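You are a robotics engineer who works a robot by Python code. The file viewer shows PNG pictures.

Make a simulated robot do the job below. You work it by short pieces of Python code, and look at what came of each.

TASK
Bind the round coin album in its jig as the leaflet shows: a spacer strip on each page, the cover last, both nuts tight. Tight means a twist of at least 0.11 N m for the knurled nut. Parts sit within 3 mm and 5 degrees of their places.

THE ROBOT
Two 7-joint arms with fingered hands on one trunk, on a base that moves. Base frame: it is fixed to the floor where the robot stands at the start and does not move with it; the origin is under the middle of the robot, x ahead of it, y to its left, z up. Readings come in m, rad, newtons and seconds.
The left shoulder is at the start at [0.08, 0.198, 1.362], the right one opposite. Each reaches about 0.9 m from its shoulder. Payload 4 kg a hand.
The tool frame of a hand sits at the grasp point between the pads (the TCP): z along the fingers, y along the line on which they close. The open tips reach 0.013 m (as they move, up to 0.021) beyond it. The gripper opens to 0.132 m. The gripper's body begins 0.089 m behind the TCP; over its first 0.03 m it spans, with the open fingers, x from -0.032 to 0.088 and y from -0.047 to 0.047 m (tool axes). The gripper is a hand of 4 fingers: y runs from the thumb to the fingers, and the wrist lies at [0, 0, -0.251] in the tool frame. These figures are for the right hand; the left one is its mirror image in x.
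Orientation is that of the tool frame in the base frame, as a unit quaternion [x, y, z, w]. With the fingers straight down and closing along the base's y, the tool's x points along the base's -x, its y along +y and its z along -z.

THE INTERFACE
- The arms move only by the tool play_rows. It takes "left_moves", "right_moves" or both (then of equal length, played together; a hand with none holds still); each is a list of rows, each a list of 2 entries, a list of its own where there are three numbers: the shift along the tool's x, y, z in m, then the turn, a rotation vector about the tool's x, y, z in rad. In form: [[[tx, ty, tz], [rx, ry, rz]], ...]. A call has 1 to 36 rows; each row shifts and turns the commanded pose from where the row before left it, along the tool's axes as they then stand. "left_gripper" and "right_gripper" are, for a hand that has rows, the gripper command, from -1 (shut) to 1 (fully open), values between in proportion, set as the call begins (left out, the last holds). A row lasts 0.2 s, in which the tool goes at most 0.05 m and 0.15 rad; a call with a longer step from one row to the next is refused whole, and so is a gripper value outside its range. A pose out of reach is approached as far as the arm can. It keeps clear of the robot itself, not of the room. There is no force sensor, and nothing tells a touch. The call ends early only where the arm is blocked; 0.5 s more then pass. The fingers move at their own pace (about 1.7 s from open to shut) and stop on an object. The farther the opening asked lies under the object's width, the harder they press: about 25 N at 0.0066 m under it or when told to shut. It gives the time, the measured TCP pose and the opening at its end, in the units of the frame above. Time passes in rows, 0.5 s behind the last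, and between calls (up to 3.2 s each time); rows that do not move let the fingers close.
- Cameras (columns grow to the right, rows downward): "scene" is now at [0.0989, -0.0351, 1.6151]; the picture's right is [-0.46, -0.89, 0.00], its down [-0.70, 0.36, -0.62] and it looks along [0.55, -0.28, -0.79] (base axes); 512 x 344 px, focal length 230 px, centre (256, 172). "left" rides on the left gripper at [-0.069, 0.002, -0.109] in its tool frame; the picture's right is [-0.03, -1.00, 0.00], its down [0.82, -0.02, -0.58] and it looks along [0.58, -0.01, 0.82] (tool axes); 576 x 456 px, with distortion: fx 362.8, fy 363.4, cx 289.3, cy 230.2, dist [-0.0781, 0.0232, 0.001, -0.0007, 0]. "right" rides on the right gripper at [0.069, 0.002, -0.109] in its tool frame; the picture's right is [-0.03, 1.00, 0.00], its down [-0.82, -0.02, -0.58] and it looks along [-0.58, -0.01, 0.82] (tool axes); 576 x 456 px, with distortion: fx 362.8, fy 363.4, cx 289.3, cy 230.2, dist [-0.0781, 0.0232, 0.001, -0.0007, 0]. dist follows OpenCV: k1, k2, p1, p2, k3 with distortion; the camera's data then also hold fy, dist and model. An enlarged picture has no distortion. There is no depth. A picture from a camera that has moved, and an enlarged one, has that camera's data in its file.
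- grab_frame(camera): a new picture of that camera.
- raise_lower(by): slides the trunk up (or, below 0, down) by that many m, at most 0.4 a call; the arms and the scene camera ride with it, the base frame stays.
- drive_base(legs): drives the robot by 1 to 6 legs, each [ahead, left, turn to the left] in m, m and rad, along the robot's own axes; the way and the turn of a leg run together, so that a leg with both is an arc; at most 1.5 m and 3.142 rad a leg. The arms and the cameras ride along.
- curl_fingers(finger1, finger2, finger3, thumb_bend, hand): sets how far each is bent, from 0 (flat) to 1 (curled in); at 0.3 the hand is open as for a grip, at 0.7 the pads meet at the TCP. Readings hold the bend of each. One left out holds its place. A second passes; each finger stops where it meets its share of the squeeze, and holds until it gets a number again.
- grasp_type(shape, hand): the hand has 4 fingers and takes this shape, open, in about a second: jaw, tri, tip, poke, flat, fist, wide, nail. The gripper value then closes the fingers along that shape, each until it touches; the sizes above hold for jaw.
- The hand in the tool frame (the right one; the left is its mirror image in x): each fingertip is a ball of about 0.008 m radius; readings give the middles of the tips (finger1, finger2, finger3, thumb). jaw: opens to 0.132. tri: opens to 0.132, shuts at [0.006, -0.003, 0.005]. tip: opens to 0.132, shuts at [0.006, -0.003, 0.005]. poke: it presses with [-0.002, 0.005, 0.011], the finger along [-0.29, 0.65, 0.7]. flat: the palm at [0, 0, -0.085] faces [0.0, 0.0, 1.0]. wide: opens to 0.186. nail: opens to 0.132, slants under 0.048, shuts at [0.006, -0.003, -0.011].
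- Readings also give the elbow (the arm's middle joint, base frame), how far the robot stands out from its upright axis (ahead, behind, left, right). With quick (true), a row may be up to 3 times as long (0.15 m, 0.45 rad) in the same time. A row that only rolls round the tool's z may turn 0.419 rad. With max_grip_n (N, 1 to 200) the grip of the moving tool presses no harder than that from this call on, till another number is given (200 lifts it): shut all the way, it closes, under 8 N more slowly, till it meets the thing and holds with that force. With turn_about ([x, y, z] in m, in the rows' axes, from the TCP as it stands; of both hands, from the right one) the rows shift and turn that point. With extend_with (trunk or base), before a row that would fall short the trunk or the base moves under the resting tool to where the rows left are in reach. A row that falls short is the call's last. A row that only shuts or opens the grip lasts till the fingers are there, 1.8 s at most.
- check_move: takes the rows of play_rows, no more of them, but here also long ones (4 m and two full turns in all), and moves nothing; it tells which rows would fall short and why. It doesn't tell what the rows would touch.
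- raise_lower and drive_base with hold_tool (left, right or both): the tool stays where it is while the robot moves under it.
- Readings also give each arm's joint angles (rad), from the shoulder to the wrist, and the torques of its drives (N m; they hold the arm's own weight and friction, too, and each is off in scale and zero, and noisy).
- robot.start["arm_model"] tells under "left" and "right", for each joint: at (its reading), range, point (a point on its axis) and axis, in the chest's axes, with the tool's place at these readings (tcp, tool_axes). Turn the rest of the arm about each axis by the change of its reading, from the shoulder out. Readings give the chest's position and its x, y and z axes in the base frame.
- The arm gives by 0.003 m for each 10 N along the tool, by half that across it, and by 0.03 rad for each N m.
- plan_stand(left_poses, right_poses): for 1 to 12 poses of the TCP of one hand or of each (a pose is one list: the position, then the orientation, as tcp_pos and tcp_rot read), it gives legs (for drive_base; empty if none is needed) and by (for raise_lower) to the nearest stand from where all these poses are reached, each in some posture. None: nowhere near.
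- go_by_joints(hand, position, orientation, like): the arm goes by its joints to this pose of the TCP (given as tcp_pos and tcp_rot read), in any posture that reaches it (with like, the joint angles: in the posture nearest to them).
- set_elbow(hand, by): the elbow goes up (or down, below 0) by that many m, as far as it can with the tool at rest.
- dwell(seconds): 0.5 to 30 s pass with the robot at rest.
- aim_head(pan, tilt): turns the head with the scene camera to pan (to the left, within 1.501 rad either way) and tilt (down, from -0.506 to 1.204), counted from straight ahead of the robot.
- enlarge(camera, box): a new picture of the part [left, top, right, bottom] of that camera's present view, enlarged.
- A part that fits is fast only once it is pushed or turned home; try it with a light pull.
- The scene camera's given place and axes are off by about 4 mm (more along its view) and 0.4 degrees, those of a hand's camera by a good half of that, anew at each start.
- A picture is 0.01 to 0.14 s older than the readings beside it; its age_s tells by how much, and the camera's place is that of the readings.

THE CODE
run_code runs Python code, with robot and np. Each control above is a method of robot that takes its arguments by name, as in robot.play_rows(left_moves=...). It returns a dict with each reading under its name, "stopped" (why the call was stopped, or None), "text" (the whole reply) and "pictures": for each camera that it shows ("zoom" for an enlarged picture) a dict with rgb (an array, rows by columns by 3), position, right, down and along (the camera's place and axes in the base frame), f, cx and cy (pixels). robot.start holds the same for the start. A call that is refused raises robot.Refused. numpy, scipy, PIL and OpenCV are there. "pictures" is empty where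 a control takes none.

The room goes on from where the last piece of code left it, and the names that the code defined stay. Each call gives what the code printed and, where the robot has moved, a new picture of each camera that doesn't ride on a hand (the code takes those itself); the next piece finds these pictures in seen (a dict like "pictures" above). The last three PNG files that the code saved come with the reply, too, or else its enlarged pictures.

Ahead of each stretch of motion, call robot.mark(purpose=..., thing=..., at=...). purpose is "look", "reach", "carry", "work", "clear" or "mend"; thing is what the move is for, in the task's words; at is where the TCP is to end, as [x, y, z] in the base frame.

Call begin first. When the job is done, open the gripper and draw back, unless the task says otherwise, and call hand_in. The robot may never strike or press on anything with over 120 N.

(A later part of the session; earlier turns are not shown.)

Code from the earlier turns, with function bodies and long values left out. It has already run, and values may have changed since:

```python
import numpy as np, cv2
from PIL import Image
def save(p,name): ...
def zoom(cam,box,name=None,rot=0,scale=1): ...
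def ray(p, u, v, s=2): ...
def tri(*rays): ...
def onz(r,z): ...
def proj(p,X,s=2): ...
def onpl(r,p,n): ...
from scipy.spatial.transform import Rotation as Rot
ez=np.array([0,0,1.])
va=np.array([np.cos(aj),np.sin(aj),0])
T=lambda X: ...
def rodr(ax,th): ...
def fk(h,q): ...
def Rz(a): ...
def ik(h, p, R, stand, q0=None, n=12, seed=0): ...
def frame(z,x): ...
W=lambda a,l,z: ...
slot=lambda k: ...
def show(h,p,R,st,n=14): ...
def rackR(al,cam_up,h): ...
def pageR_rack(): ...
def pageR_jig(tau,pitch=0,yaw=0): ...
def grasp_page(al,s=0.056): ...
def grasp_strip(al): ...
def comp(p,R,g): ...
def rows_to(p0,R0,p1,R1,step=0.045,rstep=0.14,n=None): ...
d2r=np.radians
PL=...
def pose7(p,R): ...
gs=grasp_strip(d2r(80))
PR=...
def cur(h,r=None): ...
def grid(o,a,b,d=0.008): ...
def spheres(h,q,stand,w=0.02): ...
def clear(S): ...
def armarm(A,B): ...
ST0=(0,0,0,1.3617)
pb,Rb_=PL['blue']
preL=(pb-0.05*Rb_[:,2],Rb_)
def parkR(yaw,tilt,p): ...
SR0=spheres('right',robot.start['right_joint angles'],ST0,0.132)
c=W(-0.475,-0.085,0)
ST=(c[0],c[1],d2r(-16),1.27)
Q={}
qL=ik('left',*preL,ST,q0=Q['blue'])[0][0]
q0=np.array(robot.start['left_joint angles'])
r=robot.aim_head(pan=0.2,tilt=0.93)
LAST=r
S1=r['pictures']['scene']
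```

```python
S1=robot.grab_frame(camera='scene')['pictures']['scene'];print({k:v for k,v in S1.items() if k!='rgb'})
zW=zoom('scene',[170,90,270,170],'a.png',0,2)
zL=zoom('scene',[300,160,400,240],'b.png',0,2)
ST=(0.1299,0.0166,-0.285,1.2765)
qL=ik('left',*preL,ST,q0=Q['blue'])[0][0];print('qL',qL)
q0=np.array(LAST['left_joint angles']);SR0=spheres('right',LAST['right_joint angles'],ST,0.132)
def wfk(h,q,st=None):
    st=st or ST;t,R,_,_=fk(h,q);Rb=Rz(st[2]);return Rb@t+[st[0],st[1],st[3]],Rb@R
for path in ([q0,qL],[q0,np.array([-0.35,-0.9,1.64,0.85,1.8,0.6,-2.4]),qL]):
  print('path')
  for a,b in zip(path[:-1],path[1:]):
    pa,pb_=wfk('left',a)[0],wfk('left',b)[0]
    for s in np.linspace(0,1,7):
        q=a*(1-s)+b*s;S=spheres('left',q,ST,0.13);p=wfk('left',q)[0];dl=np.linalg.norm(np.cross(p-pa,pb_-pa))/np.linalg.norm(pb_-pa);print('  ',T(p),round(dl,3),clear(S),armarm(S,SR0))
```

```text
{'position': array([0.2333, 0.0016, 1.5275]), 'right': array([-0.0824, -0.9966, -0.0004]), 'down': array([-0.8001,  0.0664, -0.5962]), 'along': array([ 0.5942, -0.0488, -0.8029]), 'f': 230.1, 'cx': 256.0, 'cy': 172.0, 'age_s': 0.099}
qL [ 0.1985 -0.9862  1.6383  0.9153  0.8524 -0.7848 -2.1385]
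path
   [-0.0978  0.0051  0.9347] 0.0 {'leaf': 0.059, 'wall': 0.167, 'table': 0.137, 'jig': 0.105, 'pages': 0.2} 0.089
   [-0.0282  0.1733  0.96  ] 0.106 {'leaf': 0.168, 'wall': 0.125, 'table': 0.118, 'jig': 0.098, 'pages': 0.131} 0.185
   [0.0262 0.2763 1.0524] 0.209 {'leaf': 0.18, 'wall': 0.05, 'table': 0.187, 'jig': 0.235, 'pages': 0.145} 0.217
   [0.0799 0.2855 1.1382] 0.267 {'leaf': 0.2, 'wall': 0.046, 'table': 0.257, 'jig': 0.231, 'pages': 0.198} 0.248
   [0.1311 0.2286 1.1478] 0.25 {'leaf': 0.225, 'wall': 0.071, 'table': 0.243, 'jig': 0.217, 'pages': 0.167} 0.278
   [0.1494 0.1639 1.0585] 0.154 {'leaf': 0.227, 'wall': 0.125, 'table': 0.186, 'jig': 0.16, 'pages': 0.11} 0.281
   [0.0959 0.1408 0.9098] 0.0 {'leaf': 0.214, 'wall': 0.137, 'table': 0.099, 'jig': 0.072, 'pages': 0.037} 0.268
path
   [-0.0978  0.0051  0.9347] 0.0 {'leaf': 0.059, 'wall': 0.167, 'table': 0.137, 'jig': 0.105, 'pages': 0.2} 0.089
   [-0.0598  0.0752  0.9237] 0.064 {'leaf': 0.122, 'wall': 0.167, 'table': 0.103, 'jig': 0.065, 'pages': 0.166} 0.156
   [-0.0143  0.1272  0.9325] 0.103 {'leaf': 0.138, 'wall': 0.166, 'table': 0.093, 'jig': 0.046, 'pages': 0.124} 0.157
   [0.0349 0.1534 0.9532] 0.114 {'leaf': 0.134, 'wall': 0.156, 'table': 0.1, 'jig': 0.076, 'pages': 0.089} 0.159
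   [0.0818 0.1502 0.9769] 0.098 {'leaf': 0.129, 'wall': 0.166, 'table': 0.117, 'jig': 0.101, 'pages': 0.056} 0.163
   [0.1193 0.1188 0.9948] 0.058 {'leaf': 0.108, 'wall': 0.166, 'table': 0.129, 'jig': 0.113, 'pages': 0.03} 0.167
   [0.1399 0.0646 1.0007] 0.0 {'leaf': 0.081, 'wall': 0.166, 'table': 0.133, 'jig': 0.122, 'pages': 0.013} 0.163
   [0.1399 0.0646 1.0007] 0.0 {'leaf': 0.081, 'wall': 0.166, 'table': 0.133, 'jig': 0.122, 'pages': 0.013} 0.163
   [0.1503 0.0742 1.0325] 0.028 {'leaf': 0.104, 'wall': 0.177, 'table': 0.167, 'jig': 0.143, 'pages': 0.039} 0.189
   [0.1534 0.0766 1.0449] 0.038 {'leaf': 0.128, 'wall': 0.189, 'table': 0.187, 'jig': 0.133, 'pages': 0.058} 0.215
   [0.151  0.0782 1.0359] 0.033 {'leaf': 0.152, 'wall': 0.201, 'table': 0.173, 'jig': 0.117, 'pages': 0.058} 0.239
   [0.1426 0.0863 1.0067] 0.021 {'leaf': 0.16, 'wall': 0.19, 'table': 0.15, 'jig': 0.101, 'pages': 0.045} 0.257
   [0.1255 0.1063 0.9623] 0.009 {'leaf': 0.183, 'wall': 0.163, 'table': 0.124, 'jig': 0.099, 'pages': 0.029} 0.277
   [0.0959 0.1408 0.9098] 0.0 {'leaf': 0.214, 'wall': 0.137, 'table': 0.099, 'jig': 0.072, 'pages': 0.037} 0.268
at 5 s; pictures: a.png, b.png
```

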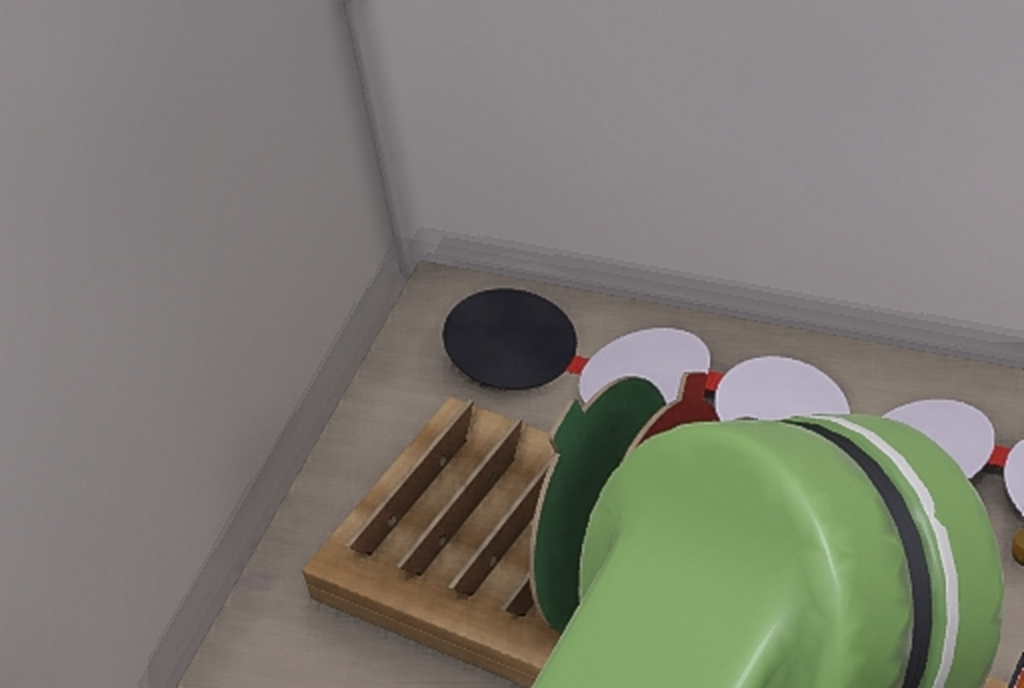

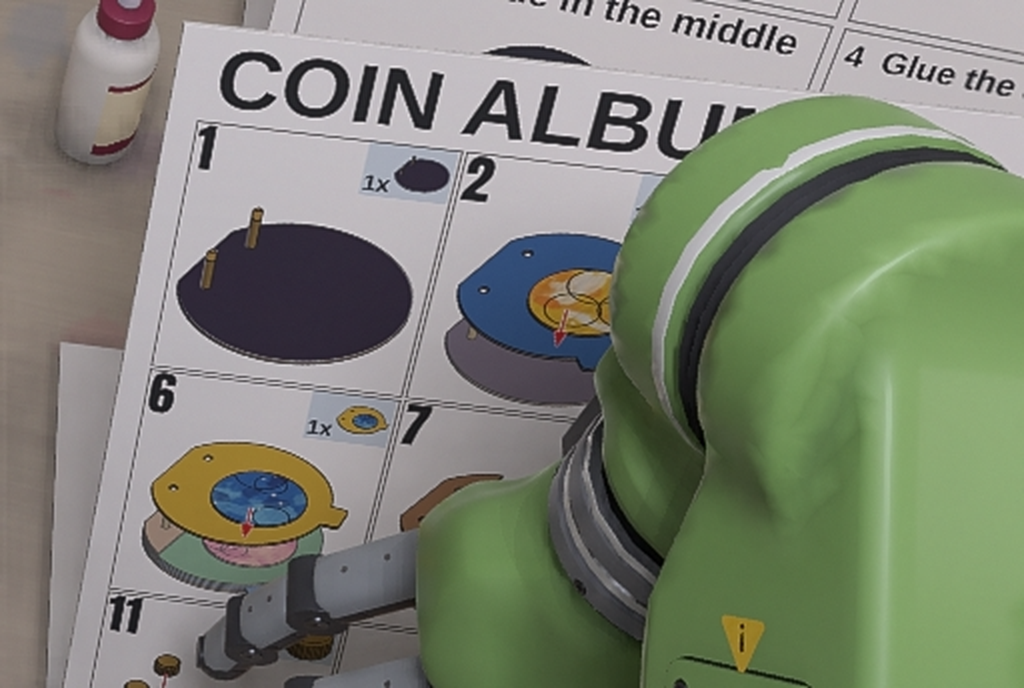

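```python
pb,Rb_=PL['blue'];pre2=(pb-0.075*Rb_[:,2]+0.01*ez,Rb_)
qL=ik('left',*pre2,ST,q0=qL)[0][0];print(qL)
qm=np.array([-0.15,-1.08,1.62,1.02,1.75,0.65,-2.45])
ok=True
for a,b in((q0,qm),(qm,qL)):
    pa,pb_=wfk('left',a)[0],wfk('left',b)[0]
    for s in np.linspace(0,1,7):
        q=a*(1-s)+b*s;S=spheres('left',q,ST,0.13);p=wfk('left',q)[0];dl=np.linalg.norm(np.cross(p-pa,pb_-pa))/np.linalg.norm(pb_-pa);c=clear(S);print('  ',T(p),round(dl,3),c,armarm(S,SR0)); ok&=min(c.values())>0.035
if ok:
    robot.mark(purpose='reach',thing='blue page',at=[float(x) for x in pb])
    pm,Rm=wfk('left',qm)
    r=robot.go_by_joints(hand='left',position=pm.tolist(),orientation=Rot.from_matrix(Rm).as_quat().tolist(),like=qm.tolist());print(r['stopped'],r['left_joint angles'],r['time']);LAST=r
    if r['stopped'] is None and np.abs(np.array(r['left_joint angles'])-qm).max()<0.4:
        r=robot.go_by_joints(hand='left',position=pre2[0].tolist(),orientation=Rot.from_matrix(pre2[1]).as_quat().tolist(),like=qL.tolist());print(r['text']);LAST=r
```

```text
[ 0.2328 -1.1008  1.6574  1.069   0.8672 -0.8642 -2.1045]
   [-0.0978  0.0051  0.9347] 0.0 {'leaf': 0.059, 'wall': 0.167, 'table': 0.137, 'jig': 0.105, 'pages': 0.2} 0.089
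   [-0.0666  0.0894  0.9208] 0.049 {'leaf': 0.137, 'wall': 0.169, 'table': 0.1, 'jig': 0.058, 'pages': 0.174} 0.167
   [-0.0325  0.1587  0.9272] 0.075 {'leaf': 0.16, 'wall': 0.138, 'table': 0.087, 'jig': 0.062, 'pages': 0.139} 0.181
   [0.0035 0.2054 0.9458] 0.08 {'leaf': 0.166, 'wall': 0.104, 'table': 0.093, 'jig': 0.108, 'pages': 0.123} 0.194
   [0.0394 0.2255 0.9672] 0.066 {'leaf': 0.173, 'wall': 0.101, 'table': 0.106, 'jig': 0.145, 'pages': 0.106} 0.209
   [0.0709 0.2188 0.9827] 0.037 {'leaf': 0.183, 'wall': 0.127, 'table': 0.116, 'jig': 0.146, 'pages': 0.084} 0.218
   [0.0927 0.1884 0.9856] 0.0 {'leaf': 0.181, 'wall': 0.136, 'table': 0.119, 'jig': 0.121, 'pages': 0.064} 0.221
   [0.0927 0.1884 0.9856] 0.0 {'leaf': 0.181, 'wall': 0.136, 'table': 0.119, 'jig': 0.121, 'pages': 0.064} 0.221
   [0.11   0.1774 1.0262] 0.036 {'leaf': 0.186, 'wall': 0.132, 'table': 0.163, 'jig': 0.136, 'pages': 0.069} 0.238
   [0.1193 0.1578 1.0468] 0.065 {'leaf': 0.191, 'wall': 0.141, 'table': 0.188, 'jig': 0.139, 'pages': 0.081} 0.256
   [0.1217 0.1377 1.0446] 0.08 {'leaf': 0.195, 'wall': 0.154, 'table': 0.179, 'jig': 0.134, 'pages': 0.084} 0.272
   [0.1165 0.125  1.0209] 0.076 {'leaf': 0.18, 'wall': 0.165, 'table': 0.163, 'jig': 0.126, 'pages': 0.074} 0.278
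   [0.1018 0.1263 0.9808] 0.049 {'leaf': 0.185, 'wall': 0.15, 'table': 0.142, 'jig': 0.124, 'pages': 0.06} 0.271
   [0.0747 0.1451 0.9323] 0.0 {'leaf': 0.203, 'wall': 0.133, 'table': 0.121, 'jig': 0.079, 'pages': 0.064} 0.261
None [-0.152, -0.918, 1.328, 1.236, 1.861, 0.688, -2.606] 8.5
Traceback (most recent call last):
  File "code20", line 15, in <module>
    r=robot.go_by_joints(hand='left',position=pre2[0].tolist(),orientation=Rot.from_matrix(pre2[1]).as_quat().tolist(),like=qL.tolist());print(r['text']);LAST=r
Refused: it found no way there; nothing moved
at 8 s; pictures: scene
```

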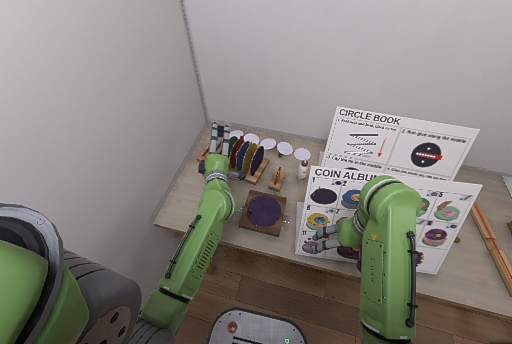

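```python
print(LAST['text'])
zoom('scene',[185,115,285,190],'a.png',0,2)
zJ1=zoom('scene',[235,185,295,235],'b.png',0,2)
L1=robot.grab_frame(camera='left')['pictures']['left'];Image.fromarray(L1['rgb']).resize((1152,912),Image.LANCZOS).save('c.png')
q1=np.array(LAST['left_joint angles'])
for al,back,up in((30,0.06,0.02),(20,0.05,0.04),(25,0.04,0.05)):
    R_=comp(slot(2),pageR_rack(),grasp_page(d2r(al)))[1];p_=pb-back*Rb_[:,2]+up*ez
    for q0_ in ([0.2,-0.8,1.2,1.2,0.9,-0.9,-2.1],):
        q=ik('left',p_,R_,ST,q0=q0_)[0][0];print(al,T(p_),q,clear(spheres('left',q,ST,0.13)))
```

```text
time: 8.5
left_tcp_pos: [0.7557, 0.093, 0.9853]
left_tcp_rot: [0.626, 0.45, 0.551, 0.319]
left_grip_width: 0.1322
left_shape: jaw
left_bend: [0.3, 0.3, 0.3, 0.3]
left_fingertips: [[-0.0174, 0.0741, 0.0055], [0.0187, 0.0748, 0.005], [0.0174, -0.0742, 0.0054], [-0.018, -0.074, 0.0047]]
left_joint angles: [-0.152, -0.918, 1.328, 1.236, 1.861, 0.688, -2.606]
left_joint torques: [-0.27, 2.33, 9.02, 7.78, -0.69, -0.69, 0.17]
left_elbow: [0.2319, 0.1969, 1.0477]
right_tcp_pos: [0.4119, -0.2497, 0.9321]
right_tcp_rot: [0.142, 0.99, -0.001, 0.001]
right_grip_width: 0.132
right_shape: jaw
right_bend: [0.3, 0.3, 0.3, 0.3]
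right_fingertips: [[0.0187, 0.0741, 0.0049], [-0.0186, 0.0737, 0.0052], [-0.0175, -0.0741, 0.0057], [0.0183, -0.0734, 0.0047]]
right_joint angles: [-0.08, -0.986, 1.545, 1.503, 1.85, 2.857, 0.36]
right_joint torques: [0.33, 1.76, 11.64, 8.22, 0.0, 0.05, -0.07]
right_elbow: [0.1312, -0.1913, 1.0723]
trunk travel left (down, up): [-0.685, 0.155]
robot x, y, heading: [0.1299, 0.0166, -0.285]
stands out: [0.624, 0.275, 0.302, 0.275]
chest position: [0.13, 0.0161, 1.2878]
chest axes: [[0.9604, -0.2785, -0.0008], [0.2785, 0.9604, 0.0], [0.0008, -0.0002, 1.0]]
head pan, tilt: [0.201, 0.932]
30 [0.089  0.1426 0.9348] [ 0.2116 -0.8699  1.352   1.2846  0.807  -0.9898 -1.9329] {'leaf': 0.205, 'wall': 0.135, 'table': 0.124, 'jig': 0.086, 'pages': 0.054}
20 [0.0974 0.1409 0.9498] [ 0.2275 -0.8439  1.2359  1.3355  0.9569 -0.8058 -2.1563] {'leaf': 0.202, 'wall': 0.133, 'table': 0.118, 'jig': 0.103, 'pages': 0.052}
25 [0.1059 0.1391 0.9548] [ 0.2007 -0.8262  1.3236  1.2837  0.8379 -0.9138 -1.9814] {'leaf': 0.203, 'wall': 0.137, 'table': 0.134, 'jig': 0.11, 'pages': 0.051}
at 8 s; pictures: a.png, b.png, c.png
```

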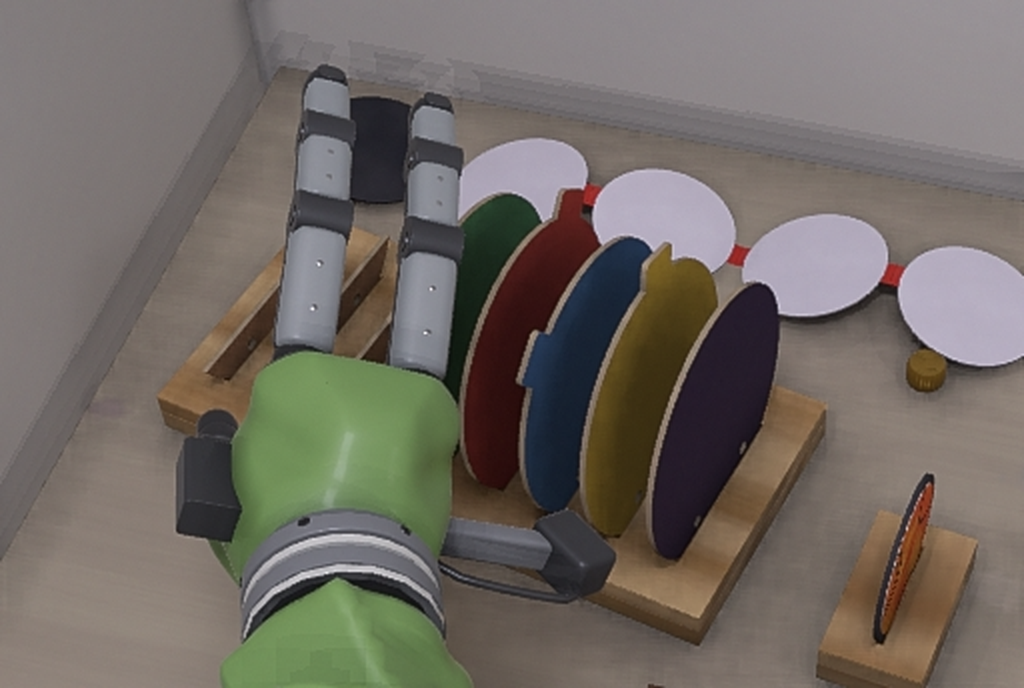

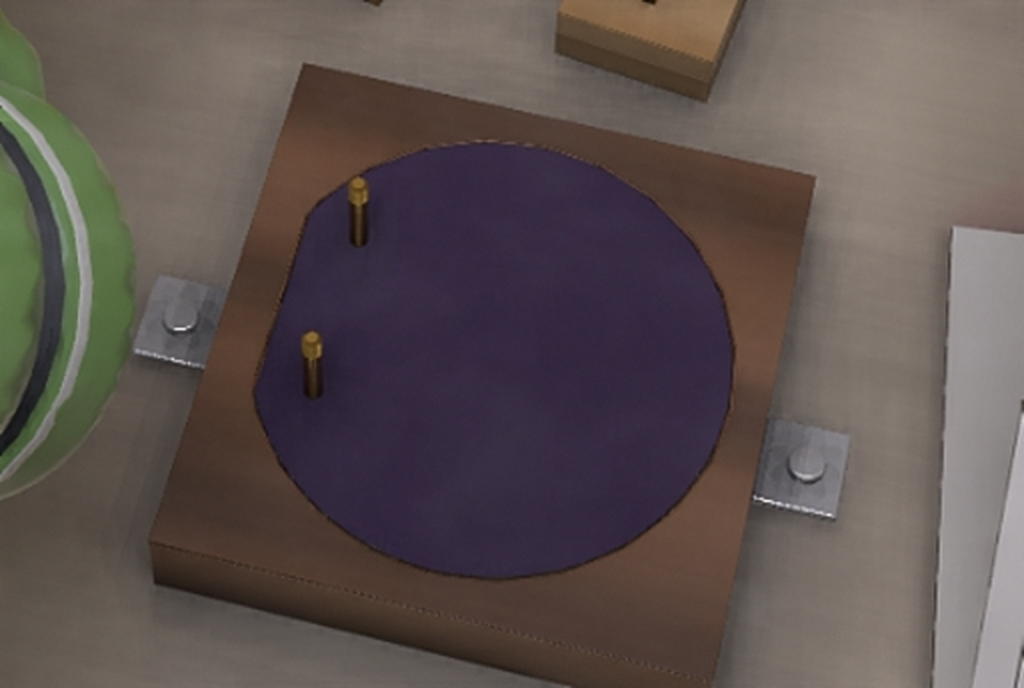

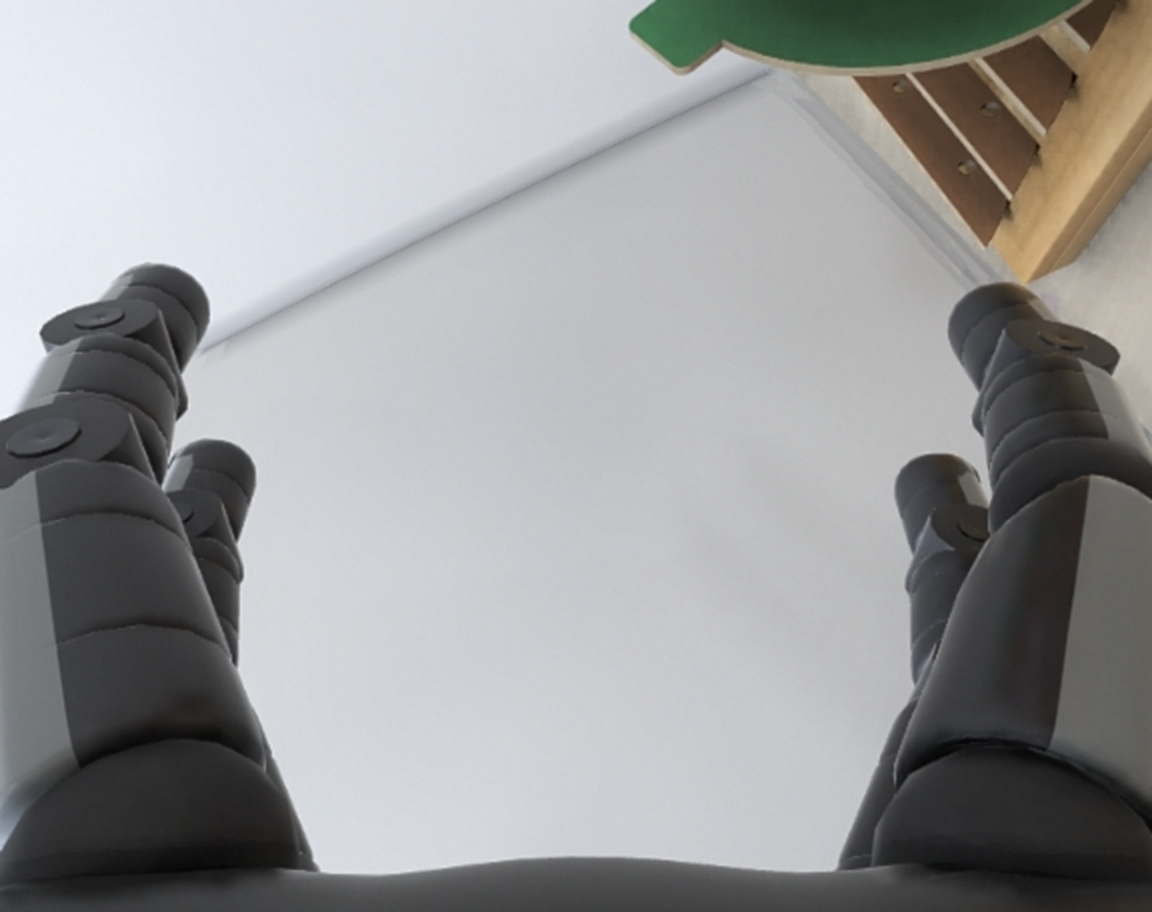

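```python
def spheres(h,q,stand,w=0.02):
    t,R,pts,axs=fk(h,q);S=[]
    for i,j,r in ((1,2,0.055),(2,3,0.055),(3,4,0.05),(4,5,0.047),(5,6,0.05)):
        for s in np.linspace(0,1,6):S.append(np.r_[pts[i]*(1-s)+pts[j]*s,r])
    sg=1 if h=='right' else -1
    loc=[(0,0,-0.16,0.04),(0,0,-0.135,0.045),(0,0,-0.11,0.048),(sg*0.069,0,-0.115,0.022),(sg*0.05,0,-0.13,0.02),(-sg*0.04,0,-0.11,0.018),(-sg*0.04,0,-0.13,0.018)]
    for x in(-0.018,0.018):
        for y in(-1,1):
            for s in np.linspace(0,1,6): loc.append((x,y*((w/2+0.008)*(1-s)+0.036*s),0.005-0.085*s,0.008+0.003*s))
    for l in loc:S.append(np.r_[t+R@np.array(l[:3]),l[3]])
    S=np.array(S);Rb=Rz(stand[2]);S[:,:3]=(Rb@S[:,:3].T).T+np.array([stand[0],stand[1],stand[3]]);return S
def stand(r=None):
    r=r or LAST;c=r['chest position'];return (c[0],c[1],r['robot x, y, heading'][2],c[2])
ST=stand()
p_=pb-0.06*Rb_[:,2]+0.02*ez
qL=ik('left',p_,Rb_,ST,q0=[0.2,-0.8,1.2,1.2,0.9,-0.9,-2.1])[0][0]
ok=True
for s in np.linspace(0,1,7):
    q=q1*(1-s)+qL*s;c=clear(spheres('left',q,ST,0.13));print(T(wfk('left',q)[0]),c);ok&=min(c.values())>0.03
if ok:
  try:
    r=robot.go_by_joints(hand='left',position=p_.tolist(),orientation=Rot.from_matrix(Rb_).as_quat().tolist(),like=qL.tolist());print(r['text']);LAST=r
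  except robot.Refused as e: print(e)
```

```text
[0.093  0.1867 0.9864] {'leaf': 0.179, 'wall': 0.138, 'table': 0.12, 'jig': 0.122, 'pages': 0.065}
[0.112  0.176  1.0406] {'leaf': 0.184, 'wall': 0.134, 'table': 0.177, 'jig': 0.144, 'pages': 0.077}
[0.1224 0.1517 1.07  ] {'leaf': 0.186, 'wall': 0.147, 'table': 0.201, 'jig': 0.151, 'pages': 0.097}
[0.1267 0.1254 1.0698] {'leaf': 0.185, 'wall': 0.167, 'table': 0.194, 'jig': 0.145, 'pages': 0.103}
[0.1245 0.1094 1.0414] {'leaf': 0.164, 'wall': 0.171, 'table': 0.174, 'jig': 0.132, 'pages': 0.086}
[0.113  0.1135 0.9924] {'leaf': 0.172, 'wall': 0.153, 'table': 0.149, 'jig': 0.123, 'pages': 0.06}
[0.0875 0.1425 0.9348] {'leaf': 0.204, 'wall': 0.136, 'table': 0.124, 'jig': 0.085, 'pages': 0.055}
it found no way there; nothing moved
at 8 s; pictures: scene
```

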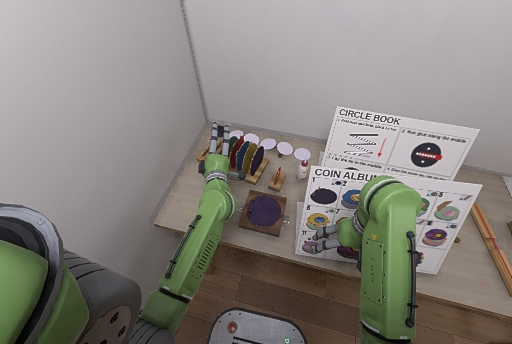

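```python
for s in (0.8,0.68):
  qm=q1*(1-s)+qL*s;pm,Rm=wfk('left',qm);print(qm,T(pm))
  try:
    r=robot.go_by_joints(hand='left',position=pm.tolist(),orientation=Rot.from_matrix(Rm).as_quat().tolist(),like=qm.tolist());print(r['text']);LAST=r;break
  except robot.Refused as e: print(e)
```

```text
[ 0.1403 -0.8698  1.3256  1.2655  1.0229 -0.6335 -2.0903] [0.1162 0.1107 1.0033]
it found no way there; nothing moved
[ 0.0965 -0.8771  1.3259  1.2611  1.1486 -0.4353 -2.1676] [0.124  0.1088 1.0381]
time: 10.4
left_tcp_pos: [0.7596, 0.008, 1.0392]
left_tcp_rot: [0.724, -0.07, 0.628, 0.278]
left_grip_width: 0.1322
left_shape: jaw
left_bend: [0.3, 0.3, 0.3, 0.3]
left_fingertips: [[-0.0174, 0.0741, 0.0055], [0.0187, 0.0748, 0.005], [0.0174, -0.0742, 0.0054], [-0.018, -0.074, 0.0047]]
left_joint angles: [0.094, -0.855, 1.288, 1.304, 1.098, -0.454, -2.101]
left_joint torques: [-0.07, 3.71, 8.53, 7.41, 0.62, 0.83, 0.15]
left_elbow: [0.2366, 0.1885, 1.0374]
right_tcp_pos: [0.4118, -0.2498, 0.932]
right_tcp_rot: [0.142, 0.99, -0.001, 0.001]
right_grip_width: 0.132
right_shape: jaw
right_bend: [0.3, 0.3, 0.3, 0.3]
right_fingertips: [[0.0187, 0.0741, 0.0049], [-0.0186, 0.0737, 0.0052], [-0.0175, -0.0741, 0.0057], [0.0183, -0.0734, 0.0047]]
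right_joint angles: [-0.079, -0.995, 1.559, 1.499, 1.847, 2.861, 0.356]
right_joint torques: [0.3, 2.33, 11.37, 8.22, 0.0, 0.01, -0.06]
right_elbow: [0.1312, -0.1913, 1.0723]
trunk travel left (down, up): [-0.697, 0.143]
robot x, y, heading: [0.1299, 0.0166, -0.285]
stands out: [0.639, 0.275, 0.287, 0.275]
chest position: [0.1306, 0.0169, 1.2866]
chest axes: [[0.9604, -0.2785, -0.0008], [0.2785, 0.9604, 0.0], [0.0008, -0.0002, 1.0]]
head pan, tilt: [0.201, 0.932]
at 10 s; pictures: scene
```

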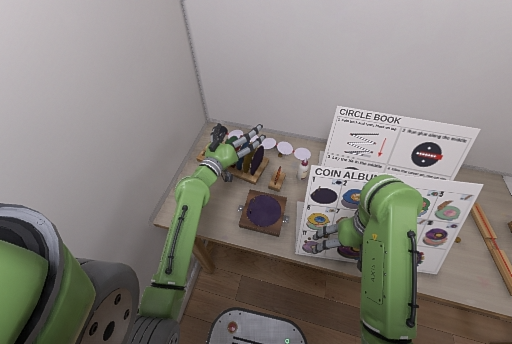

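```python
from scipy.spatial.transform import Slerp
CMD={'left':(pm.copy(),Rm.copy()),'right':cur('right')}
def dense(way,rnd=0.25):
    # way: list of (p,R); returns dense rounded path
    P=[way[0][0]];Rs=[way[0][1]]
    for (p0,R0),(p1,R1) in zip(way[:-1],way[1:]):
        rv=Rot.from_matrix(R0.T@R1).as_rotvec();n=max(2,int(np.ceil(max(np.linalg.norm(p1-p0)/0.002,np.linalg.norm(rv)/0.008))))
        for i in range(1,n+1):P.append(p0+(p1-p0)*i/n);Rs.append(R0@Rot.from_rotvec(rv*i/n).as_matrix())
    return np.array(P),np.array(Rs)
def sample(way,n=None,step=0.04,rstep=0.135):
    P,Rs=dense(way)
    dp=np.linalg.norm(np.diff(P,axis=0),axis=1)/step
    dr=np.array([np.linalg.norm(Rot.from_matrix(a.T@b).as_rotvec()) for a,b in zip(Rs[:-1],Rs[1:])])/rstep
    c=np.r_[0,np.cumsum(np.maximum(dp,dr)+1e-9)]
    if n is None:n=max(1,int(np.ceil(c[-1]-1e-6)))
    t=np.linspace(0,c[-1],n+1)[1:];t[-1]=c[-1]
    Rr=Slerp(c,Rot.from_matrix(Rs))(t).as_matrix()
    return [(np.array([np.interp(x,c,P[:,k]) for k in range(3)]),R) for x,R in zip(t,Rr)]
def path(h,*segs,start=None):
    # segs: (list of poses, step, rstep)
    out=[];s=start or CMD[h]
    for sg in segs:
        w=sg[0];out+=sample([s]+list(w),None,*sg[1:]);s=out[-1]
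    return out
def torows(h,poses):
    p0,R0=CMD[h];rows=[]
    for p,R in poses:
        rows.append([(R0.T@(p-p0)).tolist(),Rot.from_matrix(R0.T@R).as_rotvec().tolist()]);p0,R0=p,R
    return rows
def pad(a,n,front=False,h=None):
    return ([CMD[h]]*(n-len(a))+a) if front else (a+[a[-1]]*(n-len(a)))
def sim(L=None,R=None,wl=0.02,wr=0.04,verbose=False):
    st=stand();q={h:np.array(LAST[h+'_joint angles']) for h in('left','right')};n=len(L or R);worst={}
    for i in range(n):
        for h,ps in(('left',L),('right',R)):
            if ps:
                s=ik(h,*ps[i],st,q0=q[h])
                if s:q[h]=s[0][0]
                else:print('no ik',h,i)
        SL=spheres('left',q['left'],st,wl);SR=spheres('right',q['right'],st,wr)
        d={'arms':armarm(SL,SR)}
        if L:d.update({'L'+k:v for k,v in clear(SL).items()})
        if R:d.update({'R'+k:v for k,v in clear(SR).items()})
        if verbose:print(i,d)
        for k,v in d.items():
            if k not in worst or v<worst[k][0]:worst[k]=(v,i)
    print('clear',worst);print('q',q)
    kw={}
    if L:kw['left_moves']=torows('left',L)[:36]
    if R:kw['right_moves']=torows('right',R)[:36]
    print(n,'rows;',robot.check_move(**kw)['text'].split('\n')[0][:400])
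def play(L=None,R=None,lg=None,rg=None,**kw):
    global LAST
    n=len(L or R)
    for i in range(0,n,36):
        a=dict(kw)
        if L:a['left_moves']=torows('left',L[i:i+36])
        if R:a['right_moves']=torows('right',R[i:i+36])
        if lg is not None:a['left_gripper']=float(lg)
        if rg is not None:a['right_gripper']=float(rg)
        r=robot.play_rows(**a);LAST=r
        for h,ps in(('left',L),('right',R)):
            if ps:
                CMD[h]=ps[i:i+36][-1];p,Rm=cur(h)
                print(h,'T',T(p),'err mm',np.round((p-CMD[h][0])*1e3,1),'deg',np.round(np.degrees(Rot.from_matrix(Rm@CMD[h][1].T).as_rotvec()),2),'w',r[h+'_grip_width'],'q',r[h+'_joint angles'])
        if r['stopped']:
            print('STOPPED',r['stopped'],r['text'][:600])
            for h,ps in(('left',L),('right',R)):
                if ps:CMD[h]=cur(h)
            return r
    print('t',r['time'],'chest',r['chest position'])
    return r
G=lambda w:float(np.clip(2*w/0.132-1,-1,1))
def mark(pu,th,p): robot.mark(purpose=pu,thing=th,at=[round(float(x),4) for x in p])
PARK=parkR(0,d2r(15),W(-0.03,-0.005,1.0))
preB=(pb-0.04*Rb_[:,2],Rb_)
Lp=path('left',([(pb-0.06*Rb_[:,2]+0.035*ez,Rb_),preB],0.03,0.135))
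pr,Rr=CMD['right']
Rp=path('right',([(W(-0.13,-0.15,0.98),Rz(d2r(50))@Rr),(W(-0.11,-0.04,1.0),parkR(d2r(-65),d2r(5),0)[1]),PARK],0.04,0.14))
n=max(len(Lp),len(Rp));Lp=pad(Lp,n);Rp=pad(Rp,n)
sim(Lp,Rp,wl=0.02,wr=0.08)
```

```text
no ik right 2
no ik right 3
no ik right 4
no ik right 5
no ik right 6
no ik right 7
no ik right 8
no ik right 9
no ik right 10
no ik right 11
no ik right 12
no ik right 13
no ik right 14
no ik right 15
no ik right 16
no ik right 17
clear {'arms': (0.068, 22), 'Lleaf': (0.2, 0), 'Lwall': (0.137, 3), 'Ltable': (0.094, 5), 'Ljig': (0.087, 5), 'Lpages': (0.027, 5), 'Rleaf': (0.058, 21), 'Rwall': (0.321, 22), 'Rtable': (0.141, 0), 'Rjig': (0.143, 22), 'Rpages': (0.172, 22)}
q {'left': array([ 0.185 , -0.825 ,  1.382 ,  1.0693,  0.8112, -0.8322, -2.0545]), 'right': array([-0.7176, -0.2836,  1.5293,  0.9028,  1.9242,  2.5496, -1.9166])}
23 rows; right hand would fall short: row 3, 4, 5, 6, 7, 8, 9, 10, 12, 14 (row 3: joint 3, 6 at its end (1 is at the shoulder); short by 0.01 m and 0.07 rad; another posture of the arm reaches the last pose; with extend_with the robot looks for a place from which the rows are in reach)
at 10 s; pictures: scene
```

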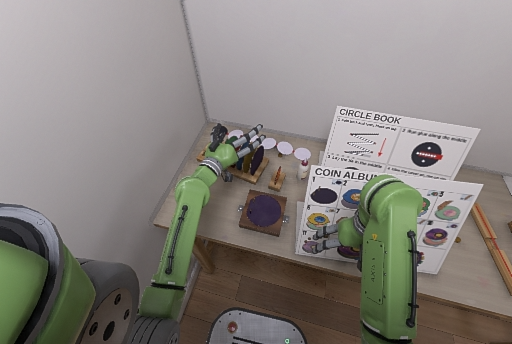

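```python
ST=stand()
qa=np.array(LAST['right_joint angles']);qb=ik('right',*PARK,ST,q0=[-0.72,-0.28,1.5,0.9,1.92,2.55,-1.9])[0][0]
def jway(h,qa,qb,lead=None,n=10,end=None):
    out=[];lead=np.ones(7) if lead is None else np.array(lead)
    for s in np.linspace(0,1,n+1)[1:]:
        e=1-(1-s)**lead;out.append(wfk(h,qa+(qb-qa)*e,stand()))
    if end is not None: out[-1]=end
    return out
Rp=path('right',(jway('right',qa,qb,[2.2,1,1,1,1,1.6,1],end=PARK),0.04,0.14))
Lp=path('left',([(pb-0.06*Rb_[:,2]+0.035*ez,Rb_),preB],0.02,0.08))
n=max(len(Lp),len(Rp));Lp=pad(Lp,n);Rp=pad(Rp,n)
print(np.array([T(p) for p,_ in Rp])[::3])
sim(Lp,Rp,wl=0.02,wr=0.08)
```

```text
[[-0.1144 -0.2373  0.9332]
 [-0.1013 -0.2035  0.9365]
 [-0.0899 -0.1686  0.9403]
 [-0.0802 -0.1329  0.9459]
 [-0.0715 -0.0978  0.9536]
 [-0.0624 -0.0649  0.9642]
 [-0.0515 -0.0355  0.9774]
 [-0.0363 -0.0119  0.9939]]
clear {'arms': (0.068, 22), 'Lleaf': (0.196, 0), 'Lwall': (0.136, 6), 'Ltable': (0.094, 9), 'Ljig': (0.087, 9), 'Lpages': (0.027, 9), 'Rleaf': (-0.005, 11), 'Rwall': (0.321, 22), 'Rtable': (0.135, 0), 'Rjig': (0.127, 16), 'Rpages': (0.171, 21)}
q {'left': array([ 0.185 , -0.8229,  1.3778,  1.0731,  0.8107, -0.8338, -2.0527]), 'right': array([-0.718 , -0.3362,  1.6581,  0.7706,  2.0154,  2.4349, -1.817 ])}
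23 rows; every row is in reach
at 10 s; pictures: scene
```

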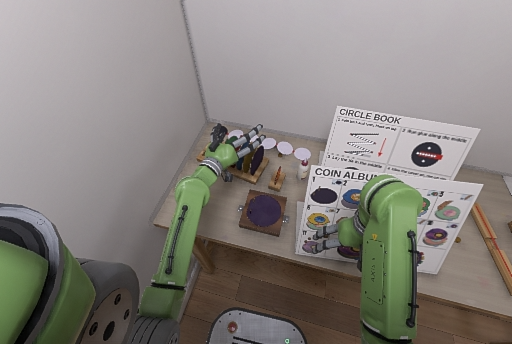

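```python
qm=qa.copy();qm[0]=-0.72;qm[6]=-0.35;qm[5]=2.8;qm[1]=-0.92;qm[3]=1.45
Rp=path('right',(jway('right',qa,qm,n=5)+jway('right',qm,qb,n=6,end=PARK),0.045,0.145))
n=max(len(Lp),len(Rp));Lp=pad(Lp,n);Rp=pad(Rp,n)
print(np.array([T(p) for p,_ in Rp])[::3])
sim(Lp,Rp,wl=0.02,wr=0.12)
```

```text
[[-0.12   -0.2316  0.9337]
 [-0.1269 -0.1816  0.9367]
 [-0.1437 -0.1328  0.9389]
 [-0.1642 -0.0881  0.9414]
 [-0.1303 -0.0671  0.9481]
 [-0.0965 -0.046   0.9598]
 [-0.0635 -0.0252  0.9775]
 [-0.03   -0.005   1.    ]]
clear {'arms': (0.05, 21), 'Lleaf': (0.196, 0), 'Lwall': (0.136, 6), 'Ltable': (0.094, 9), 'Ljig': (0.087, 9), 'Lpages': (0.027, 9), 'Rleaf': (0.033, 5), 'Rwall': (0.301, 21), 'Rtable': (0.135, 0), 'Rjig': (0.12, 15), 'Rpages': (0.168, 20)}
q {'left': array([ 0.185 , -0.8229,  1.3778,  1.0731,  0.8107, -0.8338, -2.0527]), 'right': array([-0.7176, -0.3354,  1.6581,  0.7691,  2.0165,  2.4343, -1.8168])}
23 rows; every row is in reach
at 10 s; pictures: scene
```

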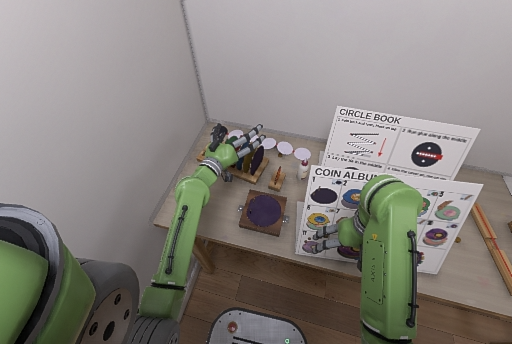

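```python
mark('reach','blue page',preB[0])
r=play(Lp,Rp,lg=G(0.010),rg=G(0.040))
print(r['left_fingertips'],r['left_bend'],r['right_fingertips'],r['right_bend'])
def grab(cam,name=None,rot=0,scale=2):
    p=robot.grab_frame(camera=cam)['pictures'][cam]
    if name:
        im=Image.fromarray(np.asarray(p['rgb']).astype(np.uint8))
        if rot: im=im.rotate(rot,expand=True)
        im.resize((im.width*scale,im.height*scale),Image.LANCZOS).save(name)
    return p
L2=grab('left','a.png');R2=grab('right','b.png')
zS=zoom('scene',[200,120,290,190],'c.png',0,2)
```

```text
left T [0.1164 0.1166 1.0198] err mm [  2.5 -24.7 115. ] deg [-22.69 -11.17   5.32] w 0.0829 q [0.131, -0.717, 1.056, 1.541, 0.883, -0.688, -1.813]
right T [-0.1199 -0.2219  0.9347] err mm [-156.2 -175.3  -65.3] deg [  21.71   -5.59 -163.2 ] w 0.0825 q [-0.187, -1.038, 1.656, 1.457, 1.815, 2.88, 0.222]
STOPPED stopped in row 3 (left hand): the arm was blocked (arm near the robot's body); the commanded pose is now the measured one time: 12.0
left_tcp_pos: [0.7541, 0.0176, 1.0198]
left_tcp_rot: [0.752, -0.104, 0.602, 0.249]
left_grip_width: 0.0829
left_shape: jaw
left_bend: [0.48, 0.48, 0.48, 0.42]
left_fingertips: [[-0.0177, 0.0437, 0.0068], [0.0177, 0.0438, 0.0068], [0.0182, -0.0441, 0.0061], [-0.0181, -0.0514, 0.0058]]
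left_joint angles: [0.131, -0.717, 1.056, 1.541, 0.883, -0.688, -1.813]
left_joint torques: [-0.52, 3.02, 8.62, 7.7, 0.45, 0.99, 0.19]
left_elbow: [0.2414, 0.1853, 0.998]
right_tcp_pos: [0.4196, -0.2244, 0.9347]
right_tcp_rot: [0.034, 0.999, -0.007, 0.004]
right_grip_width: 0.0825
right_shape: jaw
right
[[-0.0177, 0.0437, 0.0068], [0.0177, 0.0438, 0.0068], [0.0182, -0.0441, 0.0061], [-0.0181, -0.0514, 0.0058]] [0.48, 0.48, 0.48, 0.42] [[0.018, 0.0443, 0.0047], [-0.0181, 0.0437, 0.0042], [-0.018, -0.0436, 0.0055], [0.0178, -0.0511, 0.0049]] [0.48, 0.48, 0.48, 0.42]
at 13 s; pictures: scene, a.png, b.png, c.png
```

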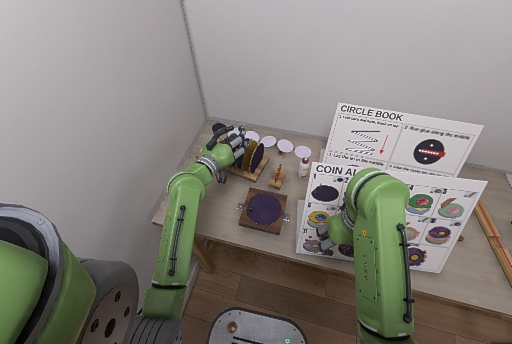

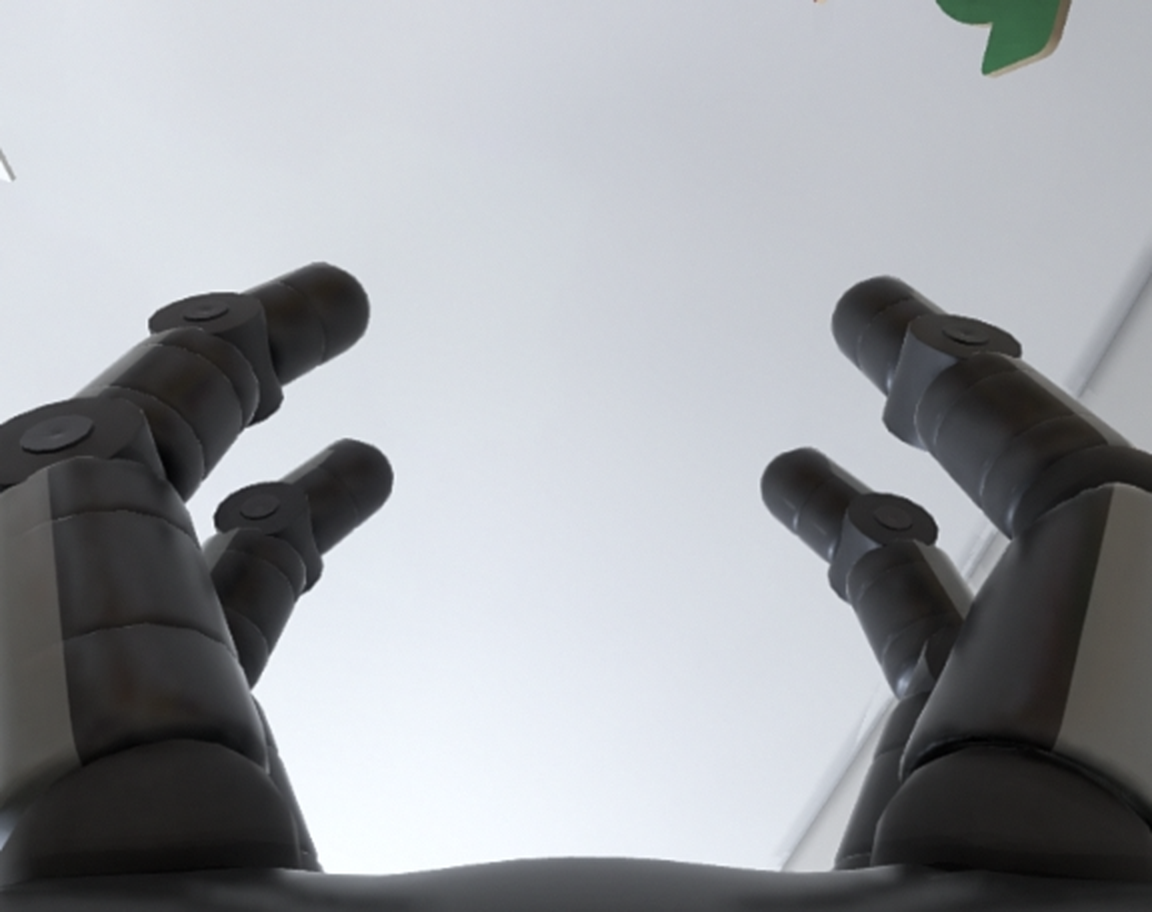

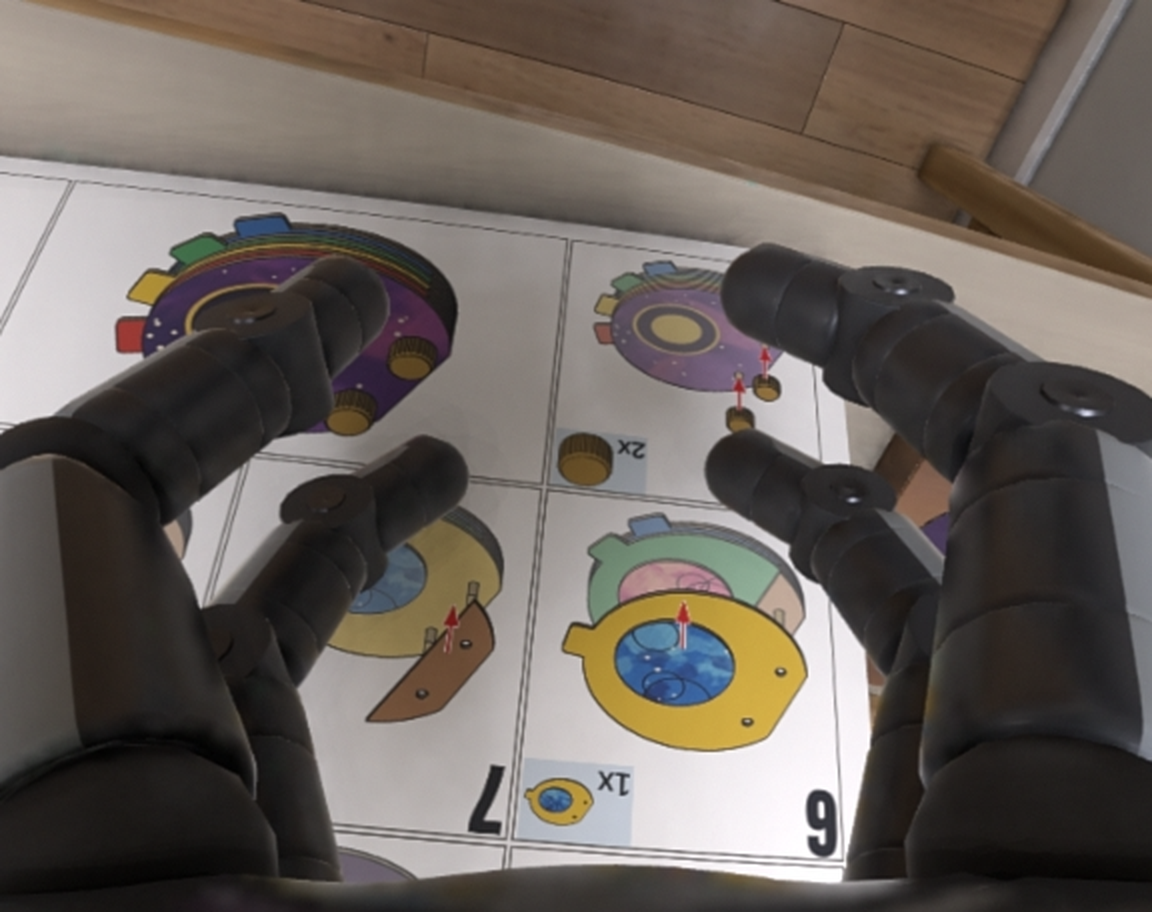

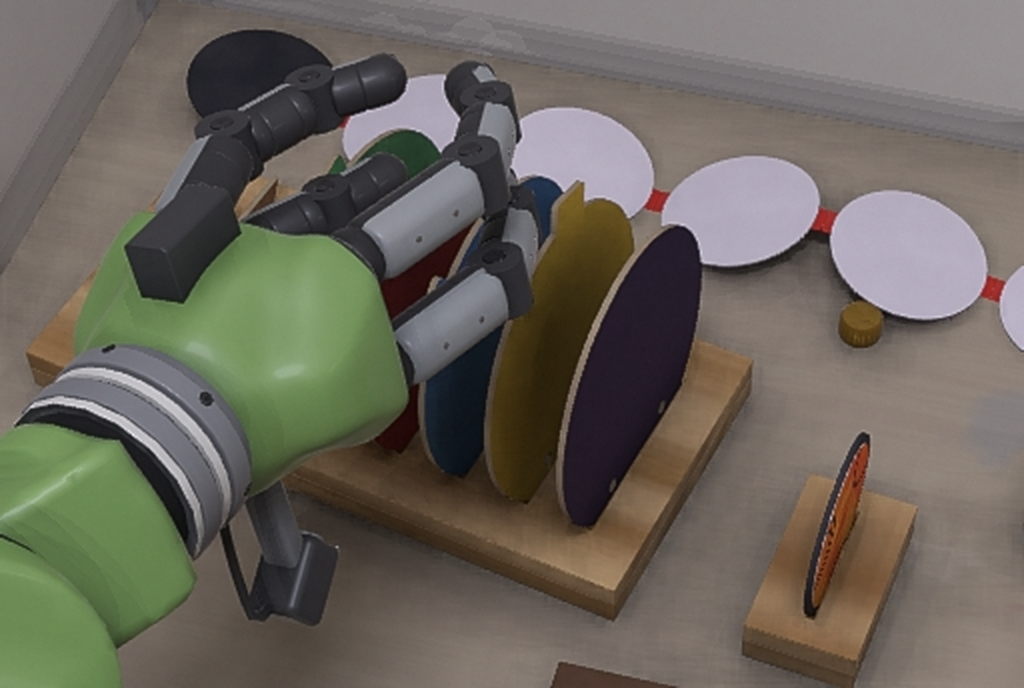

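```python
def tray(p,u,v,h,r=None,s=2):
    o,d=ray(p,u,v,s);tp,tR=cur(h,r);return tR.T@(o-tp),tR.T@d
def onx(r,x): o,d=r;return o+d*(x-o[0])/d[0]
print('cam in tool',tray(L2,576,456,'left'))
for nm,u,v,x in [('tip',325,305,-0.018),('DIP',207,312,-0.027),('PIP',57,433,-0.028),('tip2',352,475,0.018),('DIP2',259,507,0.009),('ttip',878,320,-0.018),('tDIP',966,334,-0.027),('tip3',802,486,0.018),('DIP3',893,517,0.009)]:
    print(nm,onx(tray(L2,u,v,'left'),x))
Lo=dict(L1);
for k in('position','right','down','along'):Lo[k]=L2[k]
for nm,u,v,x in [('tip',160,310,-0.018),('DIP',99,319,-0.027),('PIP',44,435,-0.028)]:
    print('open',nm,onx(tray(Lo,u,v,'left'),x))
r=robot.grab_frame(camera='right');print(r.keys());print(r['text'][:900])
for nm,u,v,x in [('tip',768,292,0.018),('DIP',897,283,0.027),('PIP',1082,398,0.028)]:
    print('R',nm,onx(tray(R2,u,v,'right'),x))
print(fk('left',LAST['left_joint angles'])[2])
```

```text
cam in tool (array([-0.068 ,  0.0045, -0.1083]), array([ 0.5719, -0.0126,  0.8202]))
tip [-0.018   0.0463  0.0071]
DIP [-0.027   0.0545 -0.0164]
PIP [-0.028   0.0563 -0.0485]
tip2 [0.018  0.0471 0.007 ]
DIP2 [ 0.009   0.056  -0.0145]
ttip [-0.018  -0.0488  0.0063]
tDIP [-0.027  -0.0506 -0.018 ]
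tip3 [ 0.018  -0.0426  0.0062]
DIP3 [ 0.009  -0.0515 -0.0142]
open tip [-0.018   0.0739  0.0044]
open DIP [-0.027   0.0685 -0.019 ]
open PIP [-0.028   0.0574 -0.0489]
dict_keys(['stopped', 'text', 'taken', 'pictures'])
taken
R tip [0.018  0.036  0.0169]
R DIP [ 0.027   0.0513 -0.0019]
R PIP [ 0.028   0.059  -0.0396]
[[ 0.0787  0.1978  0.1002]
 [ 0.0788  0.1978  0.0002]
 [-0.0305  0.1833 -0.1265]
 [ 0.0586  0.195  -0.2728]
 [ 0.1617  0.2087 -0.2773]
 [ 0.3577  0.2345 -0.2141]
 [ 0.4248  0.2178 -0.2247]]
at 13 s; pictures: none, as the robot has not moved
```

```python
L3=grab('left','a.png');R3=grab('right','b.png')
zS=zoom('scene',[200,115,280,175],'c.png',0,2)
```

```text
at 13 s; pictures: a.png, b.png, c.png
```

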